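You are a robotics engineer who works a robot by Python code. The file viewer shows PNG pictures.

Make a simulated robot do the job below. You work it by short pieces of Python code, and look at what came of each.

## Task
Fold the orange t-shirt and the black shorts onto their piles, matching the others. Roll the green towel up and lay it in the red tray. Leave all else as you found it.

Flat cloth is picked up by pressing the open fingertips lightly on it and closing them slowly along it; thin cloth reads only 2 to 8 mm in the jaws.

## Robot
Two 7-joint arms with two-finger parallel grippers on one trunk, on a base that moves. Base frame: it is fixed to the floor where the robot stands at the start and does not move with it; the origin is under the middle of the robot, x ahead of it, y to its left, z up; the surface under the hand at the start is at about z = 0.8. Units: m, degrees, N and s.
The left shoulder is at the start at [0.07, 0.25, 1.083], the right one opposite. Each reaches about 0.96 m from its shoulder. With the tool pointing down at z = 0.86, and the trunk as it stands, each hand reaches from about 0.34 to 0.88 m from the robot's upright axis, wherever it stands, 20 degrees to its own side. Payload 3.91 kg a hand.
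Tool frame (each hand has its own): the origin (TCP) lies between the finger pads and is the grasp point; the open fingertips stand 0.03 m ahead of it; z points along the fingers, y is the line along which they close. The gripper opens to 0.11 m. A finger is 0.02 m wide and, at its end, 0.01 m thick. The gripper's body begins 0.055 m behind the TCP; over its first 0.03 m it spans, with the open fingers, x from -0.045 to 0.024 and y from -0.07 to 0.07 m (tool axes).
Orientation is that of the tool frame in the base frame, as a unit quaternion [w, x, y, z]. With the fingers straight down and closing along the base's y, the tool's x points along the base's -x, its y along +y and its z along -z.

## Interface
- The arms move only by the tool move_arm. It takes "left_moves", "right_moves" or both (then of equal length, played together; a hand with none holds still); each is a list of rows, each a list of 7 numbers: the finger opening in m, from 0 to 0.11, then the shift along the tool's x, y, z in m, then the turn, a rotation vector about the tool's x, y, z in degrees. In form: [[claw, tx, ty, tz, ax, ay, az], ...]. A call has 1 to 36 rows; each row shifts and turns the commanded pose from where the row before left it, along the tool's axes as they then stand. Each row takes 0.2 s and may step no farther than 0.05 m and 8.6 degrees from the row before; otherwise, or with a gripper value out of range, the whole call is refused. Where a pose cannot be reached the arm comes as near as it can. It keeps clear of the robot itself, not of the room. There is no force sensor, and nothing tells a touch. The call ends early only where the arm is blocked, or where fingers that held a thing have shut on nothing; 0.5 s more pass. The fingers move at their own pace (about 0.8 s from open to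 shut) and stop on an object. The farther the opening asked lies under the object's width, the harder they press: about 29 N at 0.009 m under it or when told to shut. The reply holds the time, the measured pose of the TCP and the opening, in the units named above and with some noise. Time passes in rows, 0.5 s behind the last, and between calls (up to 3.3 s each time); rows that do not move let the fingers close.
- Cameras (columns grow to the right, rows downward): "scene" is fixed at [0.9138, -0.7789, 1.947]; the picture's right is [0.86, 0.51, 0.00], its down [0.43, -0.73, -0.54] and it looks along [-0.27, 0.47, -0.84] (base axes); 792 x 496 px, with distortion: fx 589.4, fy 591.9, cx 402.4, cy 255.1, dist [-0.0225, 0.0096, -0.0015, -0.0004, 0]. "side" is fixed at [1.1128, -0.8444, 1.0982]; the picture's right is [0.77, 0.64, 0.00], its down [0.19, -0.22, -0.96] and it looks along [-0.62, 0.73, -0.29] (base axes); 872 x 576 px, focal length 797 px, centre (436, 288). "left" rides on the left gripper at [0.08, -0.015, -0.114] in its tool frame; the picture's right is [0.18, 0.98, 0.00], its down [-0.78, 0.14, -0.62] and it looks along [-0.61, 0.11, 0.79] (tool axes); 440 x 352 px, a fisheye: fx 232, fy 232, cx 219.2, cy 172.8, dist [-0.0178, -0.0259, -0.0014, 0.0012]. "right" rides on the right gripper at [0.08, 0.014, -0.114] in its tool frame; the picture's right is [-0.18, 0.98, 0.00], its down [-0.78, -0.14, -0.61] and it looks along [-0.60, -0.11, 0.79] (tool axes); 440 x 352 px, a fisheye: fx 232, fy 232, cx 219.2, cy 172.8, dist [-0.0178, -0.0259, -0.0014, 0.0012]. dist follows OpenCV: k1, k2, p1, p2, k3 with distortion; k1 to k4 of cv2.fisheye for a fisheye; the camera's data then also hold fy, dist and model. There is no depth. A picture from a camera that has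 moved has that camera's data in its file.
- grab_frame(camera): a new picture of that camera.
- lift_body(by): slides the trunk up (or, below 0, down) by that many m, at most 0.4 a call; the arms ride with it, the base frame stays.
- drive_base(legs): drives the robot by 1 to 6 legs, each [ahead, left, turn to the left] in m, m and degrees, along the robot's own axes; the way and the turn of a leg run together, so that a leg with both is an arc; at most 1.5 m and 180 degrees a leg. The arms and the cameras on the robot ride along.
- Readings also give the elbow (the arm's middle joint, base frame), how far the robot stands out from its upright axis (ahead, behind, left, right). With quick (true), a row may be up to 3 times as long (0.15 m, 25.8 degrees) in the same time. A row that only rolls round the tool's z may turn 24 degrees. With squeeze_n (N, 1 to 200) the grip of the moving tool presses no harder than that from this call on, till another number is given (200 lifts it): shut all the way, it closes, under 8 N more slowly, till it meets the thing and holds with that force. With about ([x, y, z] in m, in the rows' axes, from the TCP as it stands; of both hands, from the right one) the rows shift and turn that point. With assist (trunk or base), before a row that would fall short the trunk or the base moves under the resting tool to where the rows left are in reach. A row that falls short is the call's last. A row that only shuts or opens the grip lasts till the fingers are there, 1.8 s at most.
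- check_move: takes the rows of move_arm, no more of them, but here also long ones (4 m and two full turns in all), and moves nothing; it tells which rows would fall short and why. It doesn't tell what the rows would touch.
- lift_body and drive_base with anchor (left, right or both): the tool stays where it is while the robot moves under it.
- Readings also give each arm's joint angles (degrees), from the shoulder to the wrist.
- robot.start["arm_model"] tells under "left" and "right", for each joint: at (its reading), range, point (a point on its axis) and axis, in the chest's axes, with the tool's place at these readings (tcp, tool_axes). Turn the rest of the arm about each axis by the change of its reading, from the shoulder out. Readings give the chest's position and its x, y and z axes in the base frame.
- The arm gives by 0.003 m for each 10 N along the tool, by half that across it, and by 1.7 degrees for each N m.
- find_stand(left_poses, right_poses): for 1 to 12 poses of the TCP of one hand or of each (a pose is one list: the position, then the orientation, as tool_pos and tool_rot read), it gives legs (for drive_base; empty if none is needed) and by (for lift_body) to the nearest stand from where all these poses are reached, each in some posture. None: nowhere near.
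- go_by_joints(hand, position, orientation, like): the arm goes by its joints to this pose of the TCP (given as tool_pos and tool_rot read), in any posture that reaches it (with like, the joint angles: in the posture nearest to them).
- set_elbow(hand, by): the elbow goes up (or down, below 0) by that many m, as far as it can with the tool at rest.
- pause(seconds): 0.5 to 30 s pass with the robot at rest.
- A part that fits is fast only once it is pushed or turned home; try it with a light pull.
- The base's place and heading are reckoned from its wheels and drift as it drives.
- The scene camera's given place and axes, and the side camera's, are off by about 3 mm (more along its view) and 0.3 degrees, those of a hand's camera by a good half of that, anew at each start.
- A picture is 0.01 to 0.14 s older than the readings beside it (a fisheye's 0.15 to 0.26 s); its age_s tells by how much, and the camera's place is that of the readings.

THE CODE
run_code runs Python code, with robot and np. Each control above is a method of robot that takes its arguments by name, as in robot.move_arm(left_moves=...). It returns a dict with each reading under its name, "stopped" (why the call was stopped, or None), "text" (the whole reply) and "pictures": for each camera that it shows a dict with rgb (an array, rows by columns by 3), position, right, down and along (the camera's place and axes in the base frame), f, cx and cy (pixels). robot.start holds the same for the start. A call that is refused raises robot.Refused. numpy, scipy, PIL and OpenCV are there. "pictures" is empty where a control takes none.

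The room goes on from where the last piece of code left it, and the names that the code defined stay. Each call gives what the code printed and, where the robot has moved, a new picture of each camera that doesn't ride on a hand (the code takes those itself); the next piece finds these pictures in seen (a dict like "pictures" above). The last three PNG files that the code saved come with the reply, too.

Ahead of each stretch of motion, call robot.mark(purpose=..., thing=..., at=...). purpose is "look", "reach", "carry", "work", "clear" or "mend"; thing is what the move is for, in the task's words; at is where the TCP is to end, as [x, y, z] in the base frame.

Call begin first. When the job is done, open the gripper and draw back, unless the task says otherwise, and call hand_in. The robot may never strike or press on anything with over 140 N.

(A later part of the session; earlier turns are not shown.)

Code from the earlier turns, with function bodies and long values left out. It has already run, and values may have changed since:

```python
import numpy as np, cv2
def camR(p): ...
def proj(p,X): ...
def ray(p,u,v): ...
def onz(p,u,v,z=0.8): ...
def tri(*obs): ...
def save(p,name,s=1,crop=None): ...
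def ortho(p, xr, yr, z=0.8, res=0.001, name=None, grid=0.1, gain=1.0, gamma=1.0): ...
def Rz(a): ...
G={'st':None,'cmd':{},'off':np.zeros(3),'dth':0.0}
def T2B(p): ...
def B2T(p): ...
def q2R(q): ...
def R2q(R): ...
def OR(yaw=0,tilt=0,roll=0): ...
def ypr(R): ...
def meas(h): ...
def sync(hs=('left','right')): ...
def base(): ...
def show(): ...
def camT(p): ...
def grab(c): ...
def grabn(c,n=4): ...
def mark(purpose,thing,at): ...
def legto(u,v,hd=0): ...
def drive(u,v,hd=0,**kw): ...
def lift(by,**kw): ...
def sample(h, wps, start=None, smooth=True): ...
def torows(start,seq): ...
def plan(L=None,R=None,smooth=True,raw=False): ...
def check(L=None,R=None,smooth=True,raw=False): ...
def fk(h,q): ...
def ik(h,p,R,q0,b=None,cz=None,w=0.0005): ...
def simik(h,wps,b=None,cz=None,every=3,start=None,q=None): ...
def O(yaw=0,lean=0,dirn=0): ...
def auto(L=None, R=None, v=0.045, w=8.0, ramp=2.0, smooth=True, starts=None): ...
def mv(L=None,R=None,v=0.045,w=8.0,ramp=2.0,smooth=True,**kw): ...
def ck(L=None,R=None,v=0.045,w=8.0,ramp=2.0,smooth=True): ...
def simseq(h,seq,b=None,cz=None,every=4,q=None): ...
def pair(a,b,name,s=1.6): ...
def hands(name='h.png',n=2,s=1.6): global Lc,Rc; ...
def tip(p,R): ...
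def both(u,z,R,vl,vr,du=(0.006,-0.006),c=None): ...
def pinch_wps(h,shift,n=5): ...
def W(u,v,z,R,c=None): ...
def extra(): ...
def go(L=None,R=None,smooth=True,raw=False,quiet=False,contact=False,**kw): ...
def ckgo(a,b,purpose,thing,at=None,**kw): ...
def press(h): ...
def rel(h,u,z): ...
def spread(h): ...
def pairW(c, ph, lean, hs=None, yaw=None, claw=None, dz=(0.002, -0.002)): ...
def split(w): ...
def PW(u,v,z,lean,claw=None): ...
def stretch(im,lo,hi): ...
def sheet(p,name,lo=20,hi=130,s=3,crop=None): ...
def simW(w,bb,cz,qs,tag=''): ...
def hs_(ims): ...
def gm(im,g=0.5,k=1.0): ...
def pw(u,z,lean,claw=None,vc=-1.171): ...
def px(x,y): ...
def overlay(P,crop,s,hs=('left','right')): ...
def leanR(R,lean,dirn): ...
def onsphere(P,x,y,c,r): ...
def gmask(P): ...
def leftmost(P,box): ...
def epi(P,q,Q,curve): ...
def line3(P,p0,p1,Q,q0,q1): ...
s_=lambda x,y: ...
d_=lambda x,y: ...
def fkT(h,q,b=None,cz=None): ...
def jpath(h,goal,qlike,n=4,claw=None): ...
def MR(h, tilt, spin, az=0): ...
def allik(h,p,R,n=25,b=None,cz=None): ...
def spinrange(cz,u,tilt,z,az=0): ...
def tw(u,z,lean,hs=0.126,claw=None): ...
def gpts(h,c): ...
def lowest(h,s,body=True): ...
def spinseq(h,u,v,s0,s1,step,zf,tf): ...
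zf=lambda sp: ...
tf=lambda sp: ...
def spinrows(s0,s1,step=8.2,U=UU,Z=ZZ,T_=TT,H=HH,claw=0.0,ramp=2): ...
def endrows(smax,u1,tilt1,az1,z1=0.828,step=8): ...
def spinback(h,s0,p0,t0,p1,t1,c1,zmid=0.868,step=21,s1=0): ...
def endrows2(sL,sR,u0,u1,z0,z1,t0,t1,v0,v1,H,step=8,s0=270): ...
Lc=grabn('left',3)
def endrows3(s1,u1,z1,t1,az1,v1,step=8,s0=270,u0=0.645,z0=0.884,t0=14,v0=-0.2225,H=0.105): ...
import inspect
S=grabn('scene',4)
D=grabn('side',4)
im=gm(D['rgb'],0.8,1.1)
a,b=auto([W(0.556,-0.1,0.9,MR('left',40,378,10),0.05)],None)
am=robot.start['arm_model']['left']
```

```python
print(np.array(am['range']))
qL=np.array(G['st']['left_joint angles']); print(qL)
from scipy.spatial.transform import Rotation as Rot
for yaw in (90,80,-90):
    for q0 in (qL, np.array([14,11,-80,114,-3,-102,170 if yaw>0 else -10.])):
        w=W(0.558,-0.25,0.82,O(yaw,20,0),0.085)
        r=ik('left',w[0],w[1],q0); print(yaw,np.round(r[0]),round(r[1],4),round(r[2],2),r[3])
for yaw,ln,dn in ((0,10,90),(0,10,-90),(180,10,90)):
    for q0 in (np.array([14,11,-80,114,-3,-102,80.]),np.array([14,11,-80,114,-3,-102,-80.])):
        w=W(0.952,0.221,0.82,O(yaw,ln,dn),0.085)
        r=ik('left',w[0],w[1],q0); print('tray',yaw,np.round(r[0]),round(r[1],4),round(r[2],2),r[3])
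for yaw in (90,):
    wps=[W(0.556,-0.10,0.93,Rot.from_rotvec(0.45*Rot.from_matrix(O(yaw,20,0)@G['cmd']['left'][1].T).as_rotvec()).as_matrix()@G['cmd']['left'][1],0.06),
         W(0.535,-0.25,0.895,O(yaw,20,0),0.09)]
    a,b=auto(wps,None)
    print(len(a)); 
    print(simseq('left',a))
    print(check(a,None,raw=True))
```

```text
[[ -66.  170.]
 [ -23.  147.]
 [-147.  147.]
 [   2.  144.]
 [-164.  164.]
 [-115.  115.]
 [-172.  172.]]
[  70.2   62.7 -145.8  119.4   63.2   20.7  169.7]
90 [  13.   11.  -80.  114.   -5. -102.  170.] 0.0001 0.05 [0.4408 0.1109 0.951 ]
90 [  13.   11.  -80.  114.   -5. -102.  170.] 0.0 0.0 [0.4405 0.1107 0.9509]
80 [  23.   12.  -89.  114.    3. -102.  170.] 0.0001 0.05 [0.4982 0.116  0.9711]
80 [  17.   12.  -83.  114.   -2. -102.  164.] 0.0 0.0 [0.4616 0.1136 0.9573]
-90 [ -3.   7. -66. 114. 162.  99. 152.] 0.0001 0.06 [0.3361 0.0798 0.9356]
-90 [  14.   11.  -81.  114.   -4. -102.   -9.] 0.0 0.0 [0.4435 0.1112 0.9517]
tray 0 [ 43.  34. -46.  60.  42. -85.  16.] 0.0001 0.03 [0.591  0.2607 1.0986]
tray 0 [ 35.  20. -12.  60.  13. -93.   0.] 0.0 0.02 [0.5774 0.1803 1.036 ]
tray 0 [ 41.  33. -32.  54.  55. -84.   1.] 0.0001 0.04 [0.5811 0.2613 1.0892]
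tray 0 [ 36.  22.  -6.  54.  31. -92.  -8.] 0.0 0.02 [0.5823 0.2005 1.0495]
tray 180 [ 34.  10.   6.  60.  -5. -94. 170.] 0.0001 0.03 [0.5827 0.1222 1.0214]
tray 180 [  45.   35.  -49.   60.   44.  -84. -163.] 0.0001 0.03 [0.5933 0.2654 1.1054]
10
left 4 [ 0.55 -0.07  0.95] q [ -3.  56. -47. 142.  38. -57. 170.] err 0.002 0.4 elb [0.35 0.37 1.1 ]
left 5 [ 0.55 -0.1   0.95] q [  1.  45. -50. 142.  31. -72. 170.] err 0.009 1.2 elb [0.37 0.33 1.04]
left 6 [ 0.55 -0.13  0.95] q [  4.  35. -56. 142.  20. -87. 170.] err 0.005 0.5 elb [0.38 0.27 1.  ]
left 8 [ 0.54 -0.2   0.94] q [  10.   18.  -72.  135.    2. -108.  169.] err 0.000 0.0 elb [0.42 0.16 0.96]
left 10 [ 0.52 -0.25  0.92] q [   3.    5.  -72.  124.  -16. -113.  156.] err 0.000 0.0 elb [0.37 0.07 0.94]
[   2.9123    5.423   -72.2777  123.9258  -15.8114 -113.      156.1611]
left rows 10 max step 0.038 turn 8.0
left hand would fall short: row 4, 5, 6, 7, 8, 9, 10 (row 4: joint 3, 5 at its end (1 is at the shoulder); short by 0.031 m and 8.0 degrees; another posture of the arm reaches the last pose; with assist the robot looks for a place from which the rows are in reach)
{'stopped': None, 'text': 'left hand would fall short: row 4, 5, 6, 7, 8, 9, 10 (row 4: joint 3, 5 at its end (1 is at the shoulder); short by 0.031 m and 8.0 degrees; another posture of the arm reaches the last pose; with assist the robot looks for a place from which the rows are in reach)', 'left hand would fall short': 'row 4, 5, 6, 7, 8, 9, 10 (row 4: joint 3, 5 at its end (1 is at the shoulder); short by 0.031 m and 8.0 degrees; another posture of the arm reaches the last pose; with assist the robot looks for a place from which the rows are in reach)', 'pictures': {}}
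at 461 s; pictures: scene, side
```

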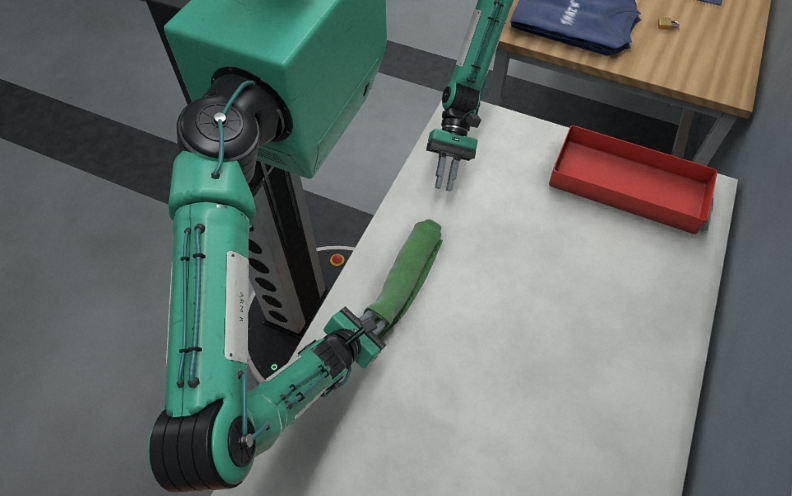

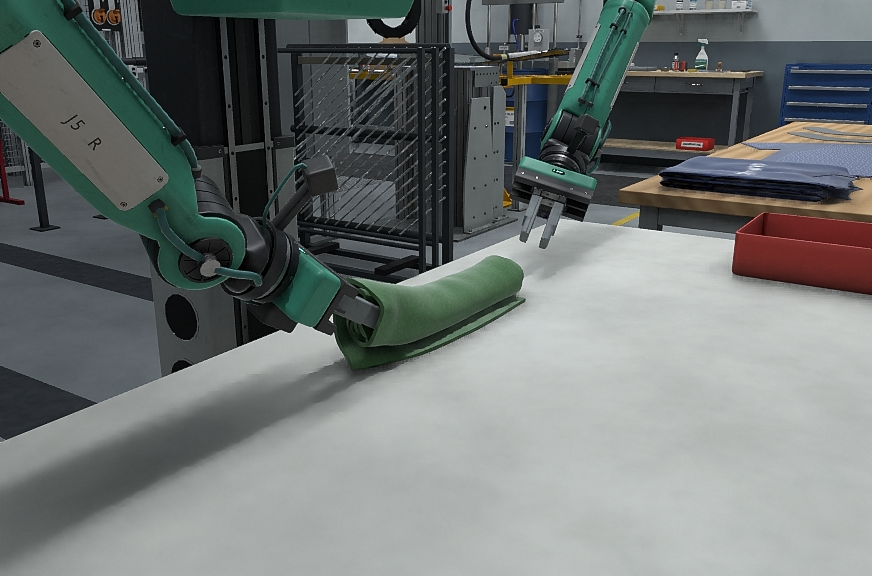

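```python
for ln in (10,15,20):
  for q0 in ([60,35,-110,120,30,-70,30],[40,20,-100,120,20,-90,10],[70,45,-120,120,50,-70,30]):
    w=W(0.558-0.07*np.sin(np.radians(ln)),-0.25,0.89,O(-90,ln,0),0.085)
    r=ik('left',w[0],w[1],np.array(q0,float)); print(ln,np.round(r[0]),round(r[1],4),round(r[2],2),r[3])
goal=W(0.538,-0.25,0.885,O(-90,15,0),0.09)
wps=jpath('left',goal,np.array([40,20,-100,120,20,-90,10.]),5)
for w in wps: print(tip(w[0],w[1]),w[1][:,2],w[1][:,0],w[2])
a,b=auto(wps,None)
print(len(a)); simseq('left',a,every=3)
print([round(float(lowest('left',s)),3) for s in a] if np.isscalar(lowest('left',a[0])) else lowest('left',a[0]))
_=check(a,None,raw=True)
```

```text
10 [  59.    6. -109.  122.   44.  -94.   32.] 0.0 0.01 [0.6855 0.0723 1.1273]
10 [  40.   10.  -94.  122.   31. -107.   15.] 0.0 0.01 [0.6007 0.0997 1.0316]
10 [  66.    3. -115.  122.   48.  -88.   37.] 0.0 0.01 [0.7076 0.0534 1.1678]
15 [  58.    5. -111.  123.   39.  -98.   34.] 0.0 0.01 [0.6796 0.0613 1.1172]
15 [  39.    9.  -97.  123.   25. -109.   16.] 0.0 0.01 [0.5954 0.0935 1.0262]
15 [  65.    1. -116.  123.   43.  -93.   41.] 0.0 0.01 [0.7026 0.0404 1.1577]
20 [  56.    3. -113.  123.   33. -103.   36.] 0.0 0.01 [0.6721 0.0501 1.1059]
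20 [  38.    8. -100.  123.   18. -111.   18.] 0.0 0.01 [0.5898 0.0867 1.021 ]
20 [  63.   -1. -118.  123.   38.  -98.   43.] 0.0 0.01 [0.6961 0.0269 1.1466]
goal q [  39.    9.  -97.  122.   24. -109.   16.] 0.0 0.01
[ 0.5152 -0.0299  0.8495] [-0.1625 -0.7024 -0.6929] [-0.3646 -0.6098  0.7037] 0.0316
[ 0.4998 -0.0858  0.8338] [-0.2585 -0.4714 -0.8431] [-0.9144 -0.1618  0.3708] 0.046200000000000005
[ 0.5017 -0.1454  0.8416] [-0.1531 -0.2712 -0.9502] [-0.881   0.473   0.0069] 0.06080000000000001
[ 0.5126 -0.2052  0.8788] [ 0.0579 -0.1312 -0.9896] [-0.4461  0.8834 -0.1432] 0.0754
[ 0.5225 -0.25    0.943 ] [ 0.2588  0.     -0.9659] [-0.  1. -0.] 0.09
29
left 3 [ 0.53 -0.01  0.85] q [  68.   58. -143.  119.   58.   14.  161.] err 0.000 0.0 elb [0.55 0.38 1.24]
left 6 [ 0.52 -0.04  0.83] q [  66.   53. -139.  119.   51.    1.  151.] err 0.000 0.0 elb [0.57 0.36 1.22]
left 9 [ 0.5  -0.07  0.82] q [  66.   46. -139.  120.   42.   -9.  143.] err 0.000 0.0 elb [0.61 0.33 1.21]
left 12 [ 0.49 -0.09  0.81] q [  68.   37. -141.  120.   35.  -17.  136.] err 0.000 0.0 elb [0.64 0.28 1.2 ]
left 15 [ 0.49 -0.11  0.81] q [  72.   26. -144.  121.   31.  -25.  129.] err 0.000 0.0 elb [0.69 0.21 1.21]
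left 18 [ 0.5  -0.14  0.81] q [  74.   15. -145.  121.   31.  -34.  118.] err 0.000 0.0 elb [0.72 0.14 1.22]
left 21 [ 0.5  -0.17  0.82] q [  77.    4. -145.  121.   34.  -43.  106.] err 0.000 0.0 elb [0.73 0.07 1.23]
left 24 [ 0.51 -0.21  0.85] q [  84.   -9. -145.  122.   38.  -49.   95.] err 0.000 0.0 elb [ 0.73 -0.03  1.28]
left 27 [ 0.52 -0.24  0.89] q [  93.  -21. -141.  122.   51.  -55.   79.] err 0.000 0.0 elb [ 0.71 -0.11  1.34]
left 29 [ 0.53 -0.25  0.91] q [  94.  -21. -136.  122.   56.  -62.   67.] err 0.000 0.0 elb [ 0.71 -0.11  1.35]
[0.838, 0.837, 0.838, 0.839, 0.835, 0.829, 0.825, 0.819, 0.815, 0.811, 0.809, 0.808, 0.81, 0.813, 0.817, 0.822, 0.828, 0.834, 0.841, 0.848, 0.857, 0.868, 0.881, 0.895, 0.905, 0.916, 0.929, 0.942, 0.949]
left rows 29 max step 0.020 turn 7.7
every row is in reach
at 461 s; pictures: scene, side
```

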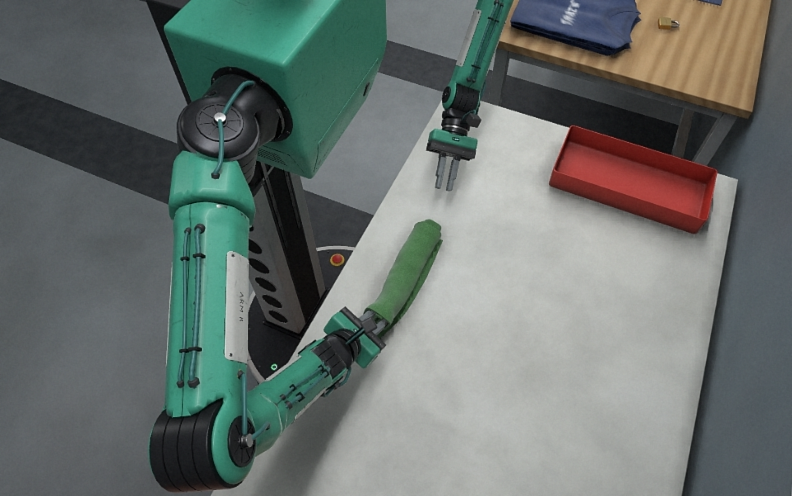

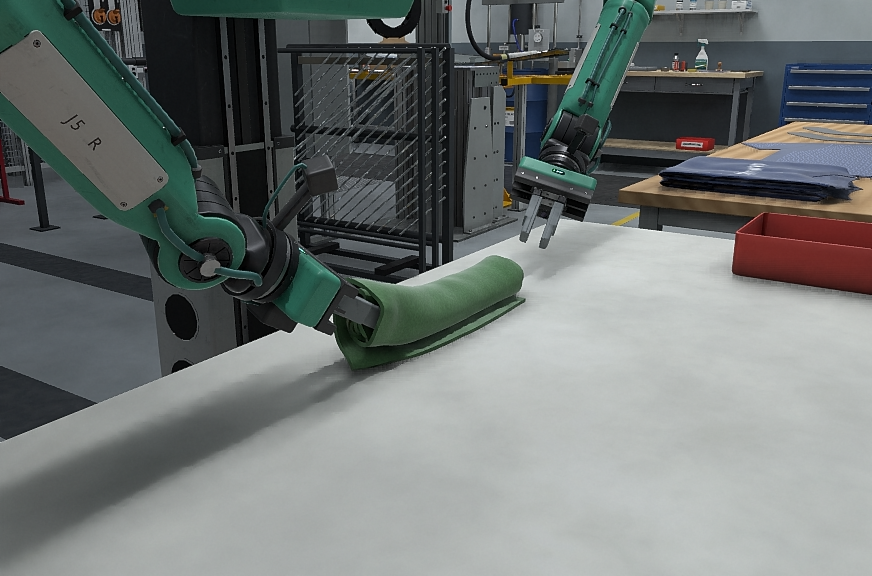

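```python
Rs=[w[1] for w in wps]
P=[(0.549,-0.050,0.868),(0.547,-0.100,0.882),(0.546,-0.152,0.889),(0.544,-0.205,0.890),(0.541,-0.25,0.885)]
cl=[0.03,0.045,0.06,0.075,0.088]
wl=[W(*p,R,c) for p,R,c in zip(P,Rs,cl)]
a,b=auto(wl,None,w=8.3)
print(len(a)); simseq('left',a,every=3)
def tips(s):
    p,R,c=s
    return [p+0.03*R[:,2]+sy*(c/2+0.01)*R[:,1]+sx*0.01*R[:,0] for sy in(-1,1) for sx in(-1,1)]
print([ (round(float(s[0][1]),2),round(float(min(t[2] for t in tips(s))),3),round(float(lowest('left',s)),3)) for s in a])
ckgo(a,None,'reach','green towel roll',at=None)
hands()
```

```text
28
left 3 [ 0.55 -0.    0.87] q [  74.   61. -145.  121.   50.   12.  170.] err 0.002 1.1 elb [0.54 0.39 1.26]
left 4 [ 0.55 -0.01  0.88] q [  76.   59. -145.  122.   44.    8.  170.] err 0.003 1.7 elb [0.55 0.39 1.27]
left 5 [ 0.55 -0.02  0.88] q [  77.   58. -145.  123.   39.    4.  170.] err 0.005 2.5 elb [0.56 0.38 1.27]
left 6 [ 0.55 -0.02  0.89] q [  78.   56. -145.  124.   34.    1.  170.] err 0.007 3.4 elb [0.57 0.37 1.27]
left 9 [ 0.55 -0.05  0.9 ] q [  72.   57. -129.  126.   86.  -22.  100.] err 0.000 0.0 elb [0.57 0.37 1.25]
left 12 [ 0.55 -0.08  0.9 ] q [  75.   48. -128.  128.   73.  -30.   99.] err 0.000 0.0 elb [0.61 0.34 1.25]
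left 15 [ 0.55 -0.11  0.91] q [  78.   39. -128.  129.   64.  -38.   94.] err 0.000 0.0 elb [0.66 0.29 1.26]
left 18 [ 0.55 -0.14  0.92] q [  81.   28. -129.  130.   56.  -45.   89.] err 0.000 0.0 elb [0.7  0.22 1.27]
left 21 [ 0.55 -0.17  0.92] q [  84.   15. -130.  130.   51.  -53.   82.] err 0.000 0.0 elb [0.73 0.14 1.28]
left 24 [ 0.54 -0.21  0.92] q [  86.    1. -132.  128.   50.  -60.   74.] err 0.000 0.0 elb [0.74 0.04 1.3 ]
left 27 [ 0.53 -0.24  0.91] q [  89.  -14. -133.  123.   54.  -67.   64.] err 0.000 0.0 elb [ 0.73 -0.06  1.32]
left 28 [ 0.53 -0.25  0.91] q [  89.  -16. -133.  122.   54.  -68.   62.] err 0.000 0.0 elb [ 0.72 -0.08  1.32]
[(0.01, 0.839, 0.843), (0.0, 0.843, 0.852), (-0.0, 0.848, 0.863), (-0.01, 0.852, 0.874), (-0.02, 0.855, 0.879), (-0.02, 0.856, 0.881), (-0.03, 0.857, 0.884), (-0.04, 0.859, 0.887), (-0.05, 0.86, 0.89), (-0.06, 0.861, 0.894), (-0.07, 0.863, 0.899), (-0.08, 0.864, 0.904), (-0.09, 0.866, 0.91), (-0.1, 0.867, 0.916), (-0.11, 0.869, 0.922), (-0.12, 0.871, 0.929), (-0.13, 0.873, 0.936), (-0.14, 0.875, 0.944), (-0.15, 0.877, 0.95), (-0.16, 0.879, 0.954), (-0.17, 0.881, 0.959), (-0.18, 0.884, 0.963), (-0.2, 0.887, 0.968), (-0.21, 0.887, 0.968), (-0.22, 0.882, 0.963), (-0.23, 0.878, 0.957), (-0.24, 0.873, 0.951), (-0.25, 0.871, 0.949)]
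NOT MOVED: left rows 28 max step 0.013 turn 8.0
left hand would fall short: row 4, 6, 10, 11 (row 4: joint 3, 7 at its end (1 is at the shoulder); short by 0.004 m and 5.0 degrees; another posture of the arm reaches the last pose; with assist the robot looks for a place from which the rows are in reach)
at 461 s; pictures: scene, side, h.png
```

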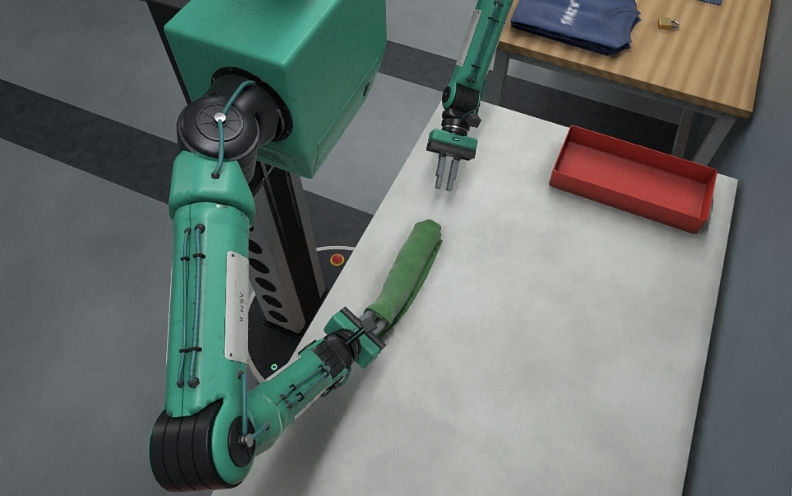

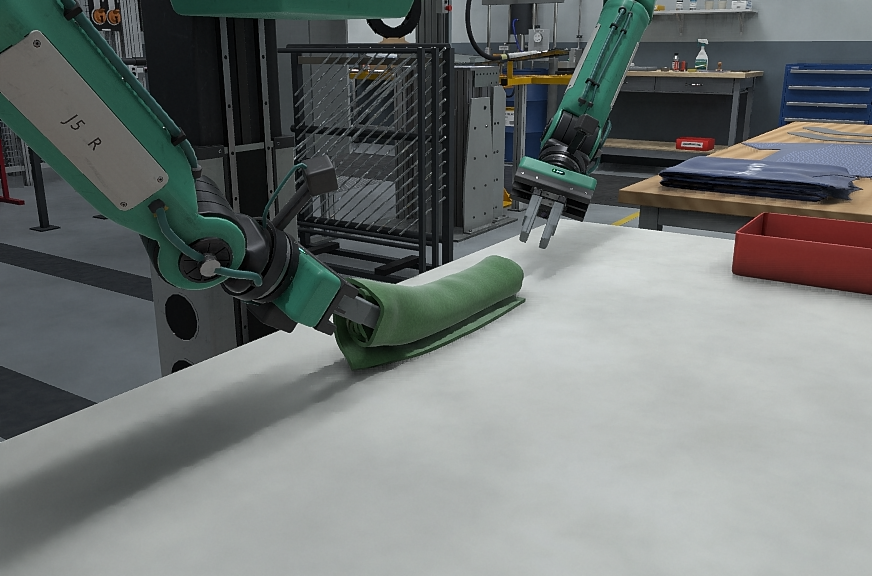

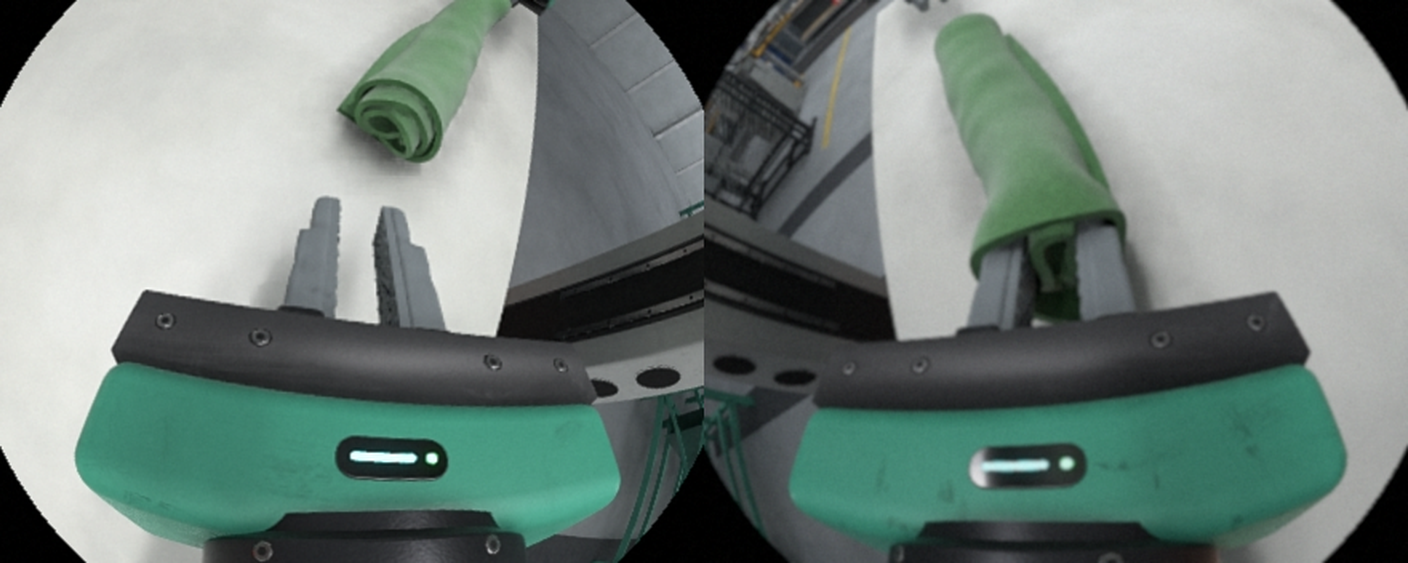

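```python
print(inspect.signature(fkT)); r=fkT('left',qL); print(r)
from scipy.optimize import least_squares
goal=W(0.541,-0.25,0.885,O(-90,15,0),0.088)
qg=ik('left',goal[0],goal[1],np.array([75,0,-125,122,48,-80,50.]))[0]; print(qg)
```

```text
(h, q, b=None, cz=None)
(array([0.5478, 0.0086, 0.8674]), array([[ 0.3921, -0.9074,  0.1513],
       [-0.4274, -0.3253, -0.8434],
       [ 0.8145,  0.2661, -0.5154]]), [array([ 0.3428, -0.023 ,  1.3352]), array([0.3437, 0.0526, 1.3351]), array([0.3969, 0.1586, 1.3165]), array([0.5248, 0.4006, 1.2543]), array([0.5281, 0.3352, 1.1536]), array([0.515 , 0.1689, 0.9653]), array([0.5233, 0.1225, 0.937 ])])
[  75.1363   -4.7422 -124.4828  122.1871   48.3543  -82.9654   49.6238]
at 461 s; pictures: none, as the robot has not moved
```

```python
from scipy.interpolate import PchipInterpolator
p0c,R0c,c0c=G['cmd']['left']
f0=p0c+0.03*R0c[:,2]
def wristpath(h,q0,q1,Pf,n,R_start,R_end,cl):
    out=[];q=q0.copy()
    ts=np.linspace(0,1,n+1)[1:]
    Rfk0=fkT(h,q0)[1]; Rfk1=fkT(h,q1)[1]
    e0=Rot.from_matrix(R_start@Rfk0.T).as_rotvec(); e1=Rot.from_matrix(R_end@Rfk1.T).as_rotvec()
    for t in ts:
        s=t if True else t
        qi=q0+(q1-q0)*s
        def res(x):
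            qq=np.r_[x,qi[4:]]
            p,R,_=fkT(h,qq)
            return np.r_[(p+0.03*R[:,2]-Pf(s))*100,(x-qi[:4])*np.array([0.01,0.01,0.04,0.01])]
        x=least_squares(res,q[:4]).x; q=np.r_[x,qi[4:]]
        R=Rot.from_rotvec(e0*(1-s)+e1*s).as_matrix()@fkT(h,q)[1]
        out.append((Pf(s)-0.03*R[:,2],R,cl(s),q.copy()))
    return out
Pf=PchipInterpolator([0,0.2,0.4,0.6,0.8,1],np.array([f0,(0.549,-0.050,0.868),(0.547,-0.100,0.882),(0.546,-0.152,0.889),(0.544,-0.205,0.890),(0.541,-0.25,0.885)]))
pp=wristpath('left',qL,qg,Pf,10,R0c,goal[1],lambda s:0.017+0.071*s)
for x in pp: print(np.round(x[3]),x[1][:,2])
wl=[x[:3] for x in pp]
a,b=auto(wl,None,w=8.3)
print(len(a)); simseq('left',a,every=3)
print([ (round(float(s[0][1]),2),round(float(min(t[2] for t in tips(s))),3),round(float(lowest('left',s)),3)) for s in a])
ckgo(a,None,'reach','green towel roll',at=None)
hands()
```

```text
[  73.   62. -144.  122.   62.   10.  158.] [ 0.0571 -0.8096 -0.5841]
[  76.   59. -142.  125.   60.   -0.  146.] [-0.0384 -0.7558 -0.6536]
[  78.   53. -140.  127.   59.  -10.  134.] [-0.1316 -0.674  -0.7269]
[  81.   45. -137.  129.   57.  -21.  122.] [-0.1971 -0.5597 -0.8048]
[  83.   35. -135.  130.   56.  -31.  110.] [-0.2097 -0.4264 -0.8798]
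[  84.   25. -133.  130.   54.  -41.   98.] [-0.1657 -0.2968 -0.9404]
[  84.   15. -130.  129.   53.  -52.   86.] [-0.0773 -0.1903 -0.9786]
[  82.    7. -128.  128.   51.  -62.   74.] [ 0.0356 -0.113  -0.9929]
[  79.    1. -126.  126.   50.  -73.   62.] [ 0.1516 -0.0548 -0.9869]
[  75.   -5. -124.  122.   48.  -83.   50.] [ 0.2588 -0.     -0.9659]
28
left 3 [ 0.55 -0.01  0.88] q [  72.   62. -142.  122.   58.    9.  161.] err 0.000 0.0 elb [0.53 0.4  1.26]
left 6 [ 0.55 -0.03  0.89] q [  77.   57. -143.  126.   51.   -1.  153.] err 0.000 0.0 elb [0.57 0.38 1.27]
left 9 [ 0.55 -0.06  0.9 ] q [  83.   47. -145.  128.   46.   -9.  145.] err 0.000 0.0 elb [0.62 0.34 1.29]
left 12 [ 0.55 -0.09  0.91] q [  88.   37. -145.  129.   46.  -17.  133.] err 0.000 0.0 elb [0.67 0.28 1.31]
left 15 [ 0.55 -0.12  0.91] q [  92.   24. -145.  130.   46.  -23.  124.] err 0.000 0.0 elb [0.71 0.2  1.33]
left 18 [ 0.55 -0.15  0.92] q [  95.   11. -145.  130.   45.  -29.  115.] err 0.000 0.0 elb [0.74 0.11 1.36]
left 21 [ 0.55 -0.18  0.92] q [ 100.   -4. -145.  129.   45.  -34.  107.] err 0.000 0.0 elb [0.74 0.01 1.39]
left 24 [ 0.54 -0.21  0.92] q [ 105.  -20. -144.  127.   48.  -38.   98.] err 0.000 0.0 elb [ 0.71 -0.1   1.41]
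left 27 [ 0.53 -0.25  0.92] q [  96.  -21. -137.  123.   56.  -58.   70.] err 0.000 0.0 elb [ 0.71 -0.11  1.36]
left 28 [ 0.53 -0.25  0.91] q [  94.  -21. -136.  122.   56.  -62.   67.] err 0.000 0.0 elb [ 0.71 -0.11  1.35]
[(0.0, 0.839, 0.844), (-0.0, 0.845, 0.856), (-0.01, 0.85, 0.869), (-0.02, 0.855, 0.879), (-0.02, 0.857, 0.881), (-0.03, 0.858, 0.883), (-0.04, 0.86, 0.885), (-0.05, 0.861, 0.889), (-0.06, 0.862, 0.893), (-0.07, 0.863, 0.897), (-0.08, 0.864, 0.902), (-0.09, 0.866, 0.907), (-0.1, 0.867, 0.913), (-0.11, 0.869, 0.919), (-0.12, 0.87, 0.926), (-0.13, 0.872, 0.932), (-0.14, 0.874, 0.939), (-0.15, 0.876, 0.946), (-0.16, 0.878, 0.952), (-0.17, 0.88, 0.956), (-0.18, 0.882, 0.96), (-0.19, 0.884, 0.965), (-0.2, 0.887, 0.969), (-0.21, 0.887, 0.969), (-0.22, 0.882, 0.963), (-0.23, 0.878, 0.957), (-0.25, 0.873, 0.952), (-0.25, 0.871, 0.949)]
left [ 0.5334 -0.2504  0.9141] [-89.9  -0.1  14.8] open 0.0865 | d [ 0.2 -0.4  0.1] | q [83.8, -11.0, -130.2, 123.0, 52.0, -74.6, 57.8] elb [ 0.73 -0.05  1.28]
right [ 0.5445 -0.4039  0.8698] [-129.4  -55.9  -24.8] open 0.0175 | d [-0.1 -0.6  0.3] | q [70.4, 61.9, -145.2, 120.0, 62.7, 19.9, 167.6] elb [ 0.52 -0.8   1.25]
t 467.7 base [ 0.274 -0.198 -0.7  ] chest z 1.3348 stopped None
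at 468 s; pictures: scene, side, h.png
```

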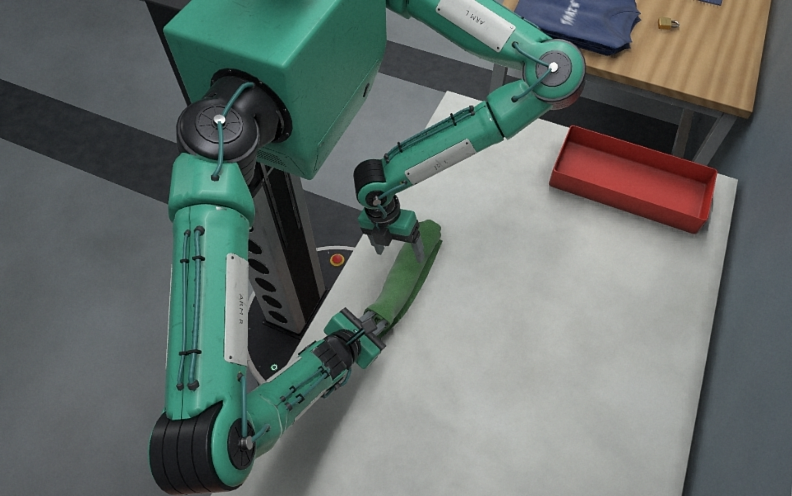

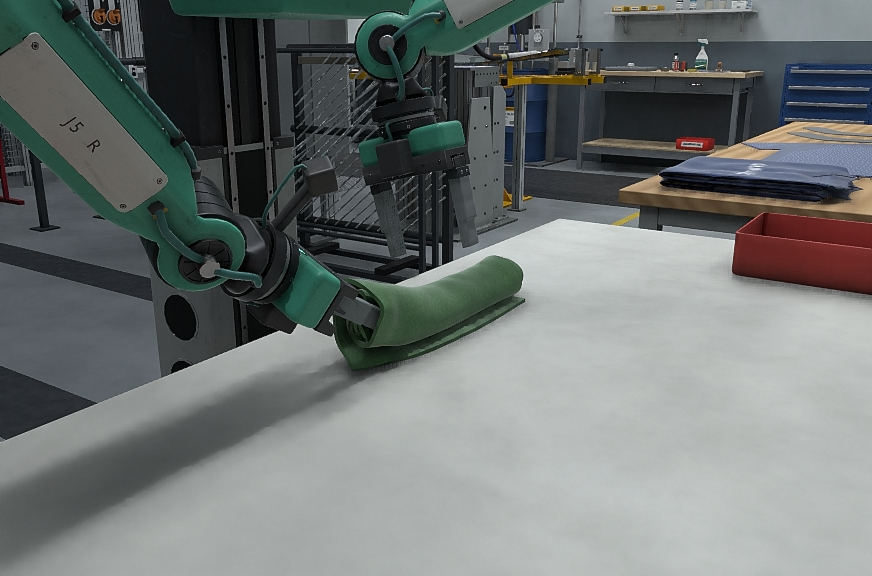

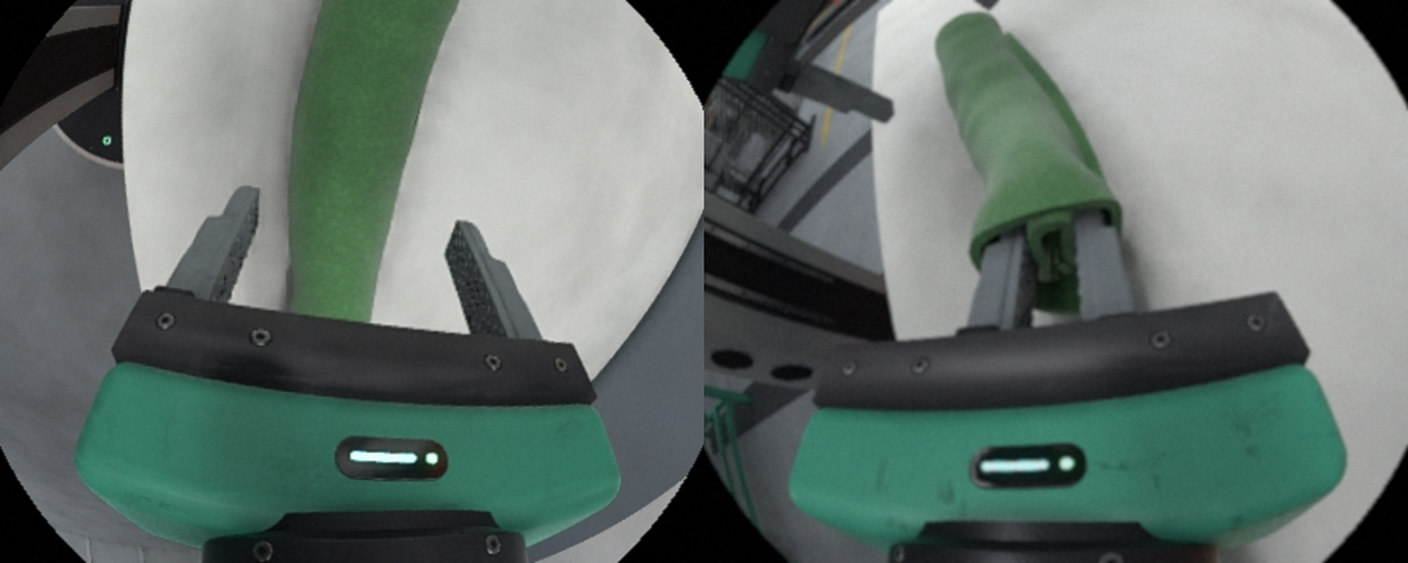

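```python
ortho(Lc,(0.46,0.66),(-0.36,-0.12),z=0.828,res=0.0003,grid=0.02,name='o.png')
print(Lc['position'])
```

```text
[ 0.4898 -0.1707  1.0203]
at 468 s; pictures: o.png
```

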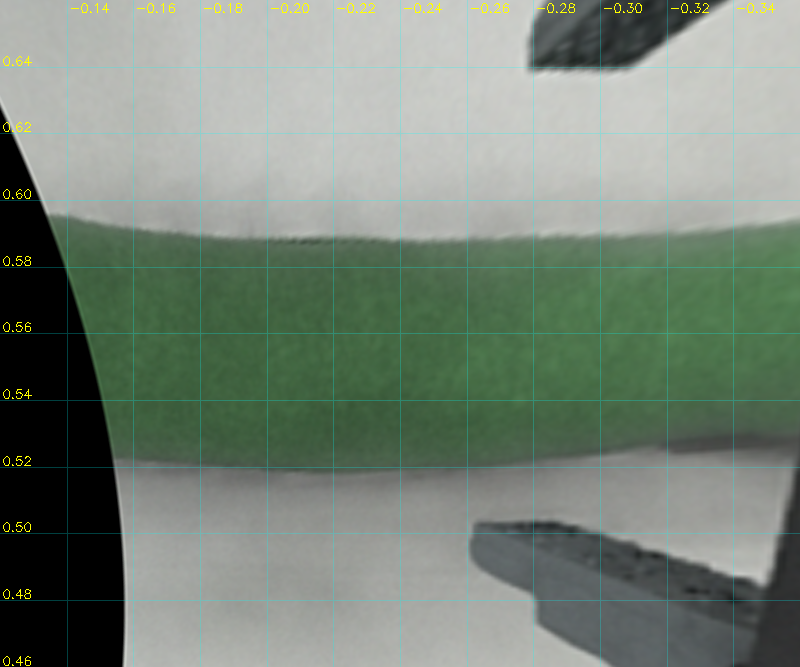

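```python
Rg=O(-90,15,0)
a=sample('left',[(2,)+W(0.548,-0.251,0.855,Rg,0.086),(3,)+W(0.556,-0.252,0.823,Rg,0.084),(4,)+W(0.557,-0.252,0.819,Rg,0.052),(4,)+W(0.557,-0.252,0.816,Rg,0.026),(1,)+W(0.557,-0.252,0.816,Rg,0.026)],smooth=False)
print([ (round(float(min(t[2] for t in tips(s))),3),round(s[2],3)) for s in a])
ckgo(a,None,'reach','green towel roll',contact=True,squeeze_n=9)
hands()
D=grabn('side',3); save(gm(D['rgb'],0.8,1.1)[190:400,290:560],'d.png',4.5)
```

```text
[(0.856, 0.087), (0.841, 0.086), (0.831, 0.085), (0.82, 0.085), (0.81, 0.084), (0.81, 0.076), (0.81, 0.068), (0.81, 0.06), (0.81, 0.052), (0.81, 0.045), (0.81, 0.039), (0.81, 0.033), (0.81, 0.026), (0.81, 0.026)]
left [ 0.5491 -0.2532  0.8476] [-89.9   0.   15. ] open 0.0277 | d [-0.1 -1.2  2.6] | q [71.6, -5.2, -131.0, 114.1, 43.2, -76.2, 49.0] elb [ 0.72 -0.01  1.2 ]
right [ 0.5444 -0.4039  0.8697] [-129.4  -55.9  -24.8] open 0.0175 | d [-0.2 -0.6  0.2] | q [70.3, 61.8, -145.2, 119.8, 62.7, 20.0, 167.6] elb [ 0.52 -0.8   1.25]
t 473.7 base [ 0.274 -0.198 -0.7  ] chest z 1.3355 stopped None
at 474 s; pictures: scene, side, h.png, d.png
```

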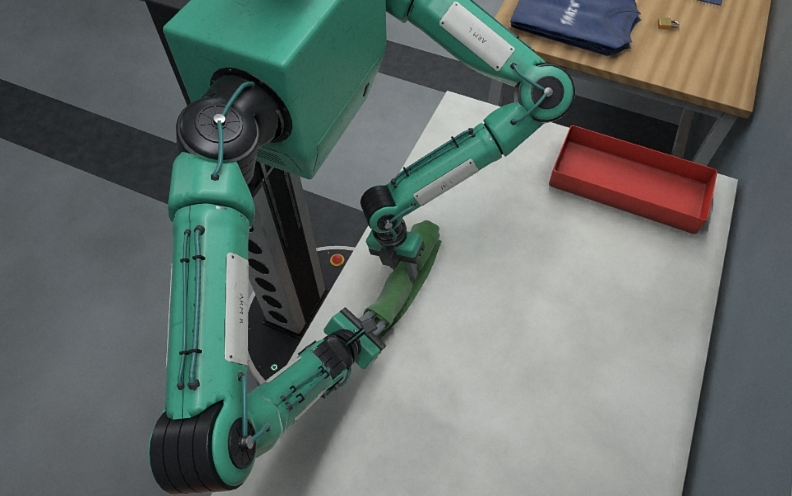

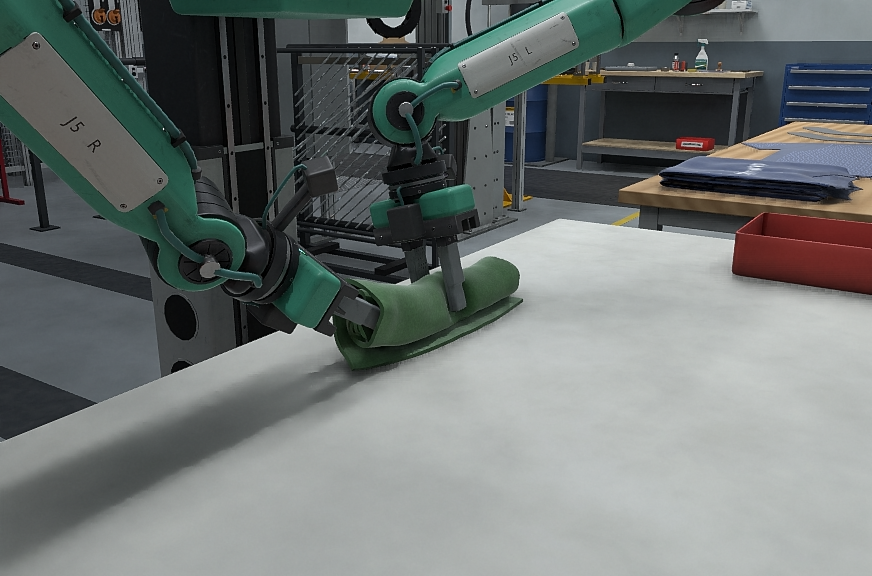

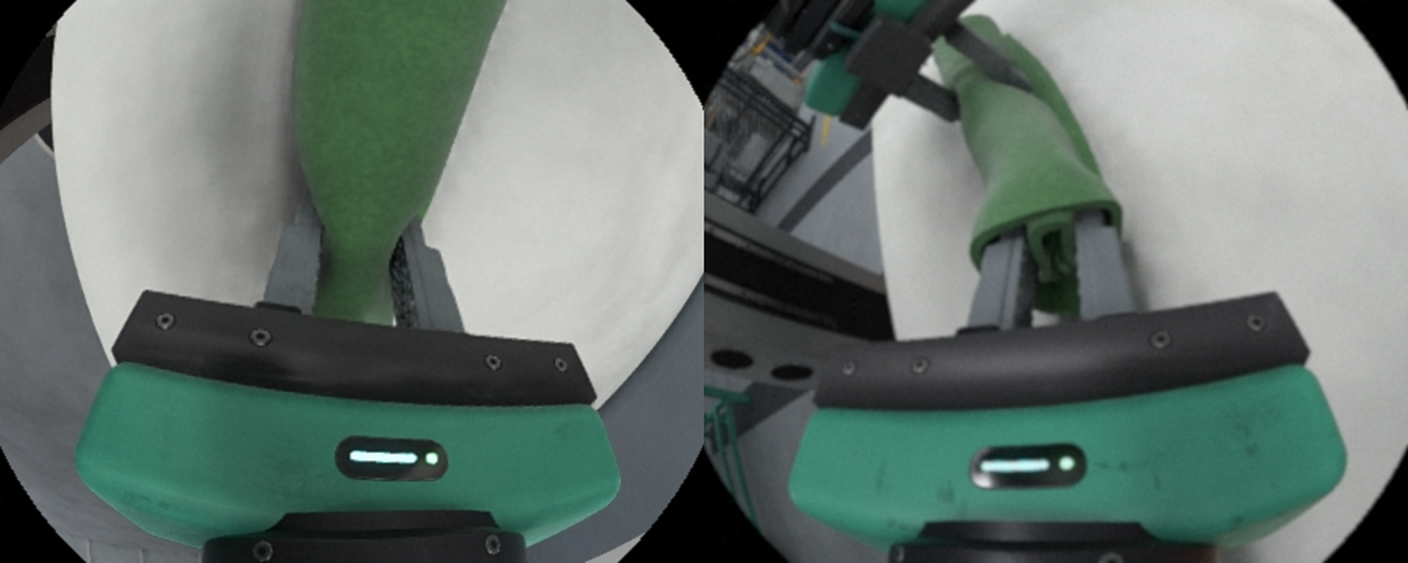

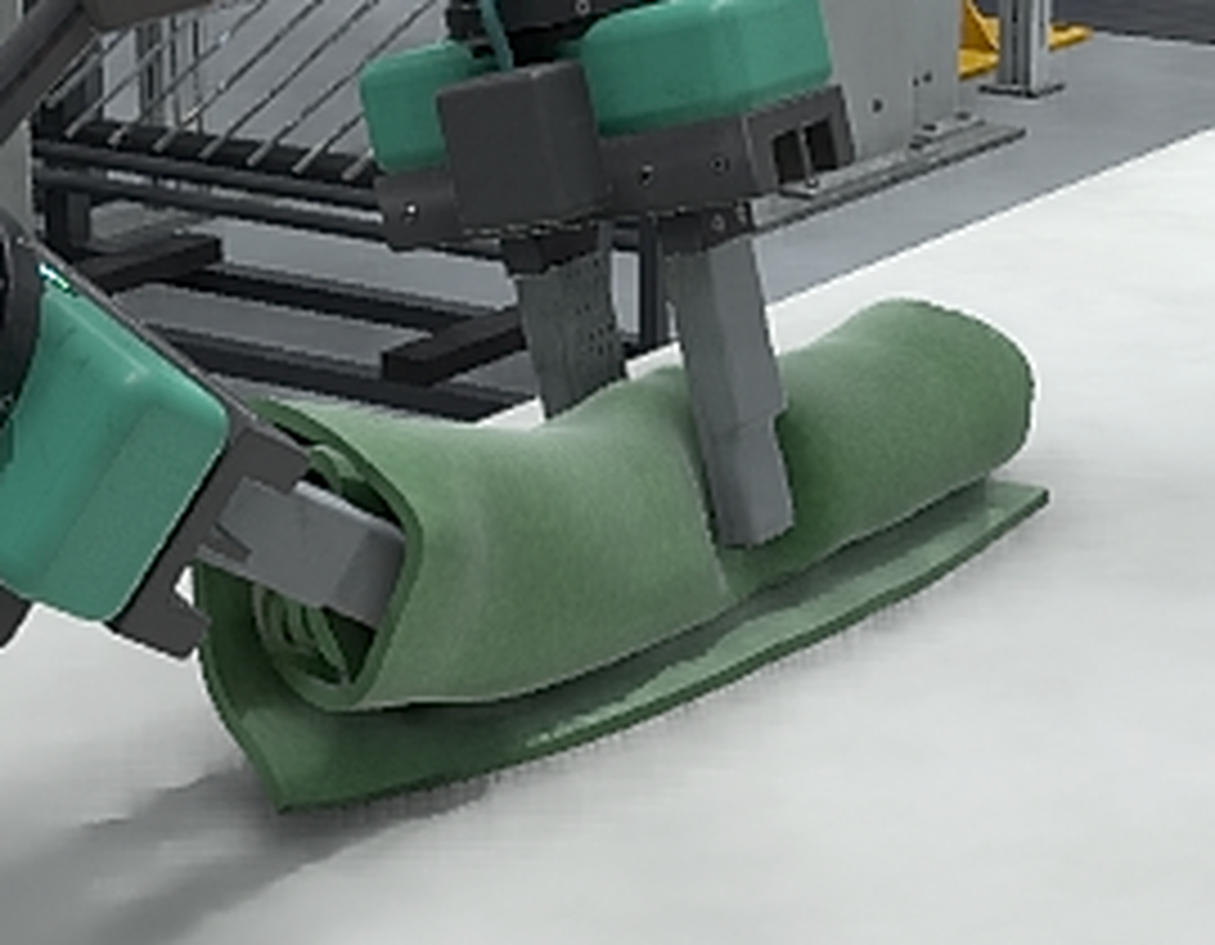

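```python
wr=[W(0.548,-0.405,0.849,MR('right',31,372,11),0.017),
    W(0.548,-0.445,0.848,MR('right',32,364,13),0.017),
    W(0.556,-0.485,0.875,MR('right',36,350,18),0.03),
    W(0.580,-0.52,0.94,MR('right',42,330,28),0.08)]
b=sample('right',[(3,)+wr[0],(3,)+wr[1],(3,)+wr[2],(4,)+wr[3]])
simseq('right',b,every=2)
print([ (round(float(min(t[2] for t in tips(s))),3),round(float(lowest('right',s)),3)) for s in b])
ckgo(None,b,'clear','green towel roll')
hands()
D=grabn('side',3); save(gm(D['rgb'],0.8,1.1)[190:400,290:560],'d.png',4.5)
```

```text
right 2 [ 0.54 -0.42  0.87] q [  70.   64. -145.  118.   57.   21.  170.] err 0.001 0.6 elb [ 0.5  -0.8   1.26]
right 4 [ 0.54 -0.44  0.86] q [  70.   67. -145.  118.   52.   21.  170.] err 0.002 1.3 elb [ 0.48 -0.81  1.26]
right 5 [ 0.54 -0.46  0.86] q [  70.   69. -145.  117.   48.   22.  170.] err 0.003 1.6 elb [ 0.47 -0.82  1.27]
right 6 [ 0.54 -0.47  0.86] q [  70.   71. -145.  116.   45.   22.  170.] err 0.003 1.9 elb [ 0.46 -0.82  1.27]
right 7 [ 0.54 -0.48  0.87] q [  71.   74. -145.  117.   41.   21.  170.] err 0.003 1.6 elb [ 0.44 -0.83  1.28]
right 8 [ 0.55 -0.5   0.88] q [  73.   78. -145.  118.   36.   19.  170.] err 0.004 1.9 elb [ 0.42 -0.84  1.29]
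right 9 [ 0.55 -0.51  0.89] q [  75.   81. -145.  120.   32.   17.  170.] err 0.005 2.4 elb [ 0.4  -0.84  1.3 ]
right 10 [ 0.55 -0.52  0.91] q [  77.   85. -145.  122.   28.   14.  170.] err 0.007 3.1 elb [ 0.37 -0.85  1.31]
right 11 [ 0.56 -0.53  0.92] q [  80.   89. -145.  124.   24.   10.  170.] err 0.010 4.1 elb [ 0.35 -0.85  1.32]
right 12 [ 0.56 -0.53  0.94] q [-37.  98. -28. 127.  26.  11. 170.] err 0.001 0.2 elb [ 0.37 -0.85  1.36]
right 13 [ 0.57 -0.54  0.96] q [-24. 101. -38. 129.  31.  10. 163.] err 0.000 0.0 elb [ 0.37 -0.84  1.39]
[(0.839, 0.843), (0.838, 0.842), (0.837, 0.843), (0.838, 0.845), (0.838, 0.848), (0.838, 0.851), (0.844, 0.861), (0.853, 0.869), (0.864, 0.879), (0.874, 0.891), (0.886, 0.906), (0.9, 0.923), (0.915, 0.942)]
NOT MOVED: right rows 13 max step 0.022 turn 4.2
right hand would fall short: row 6, 9, 10, 11, 12, 13 (row 6: joint 3, 7 at its end (1 is at the shoulder); short by 0.009 m and 1.0 degrees; another posture of the arm reaches the last pose; with assist the robot looks for a place from which the rows are in reach)
at 474 s; pictures: scene, side, h.png, d.png
```

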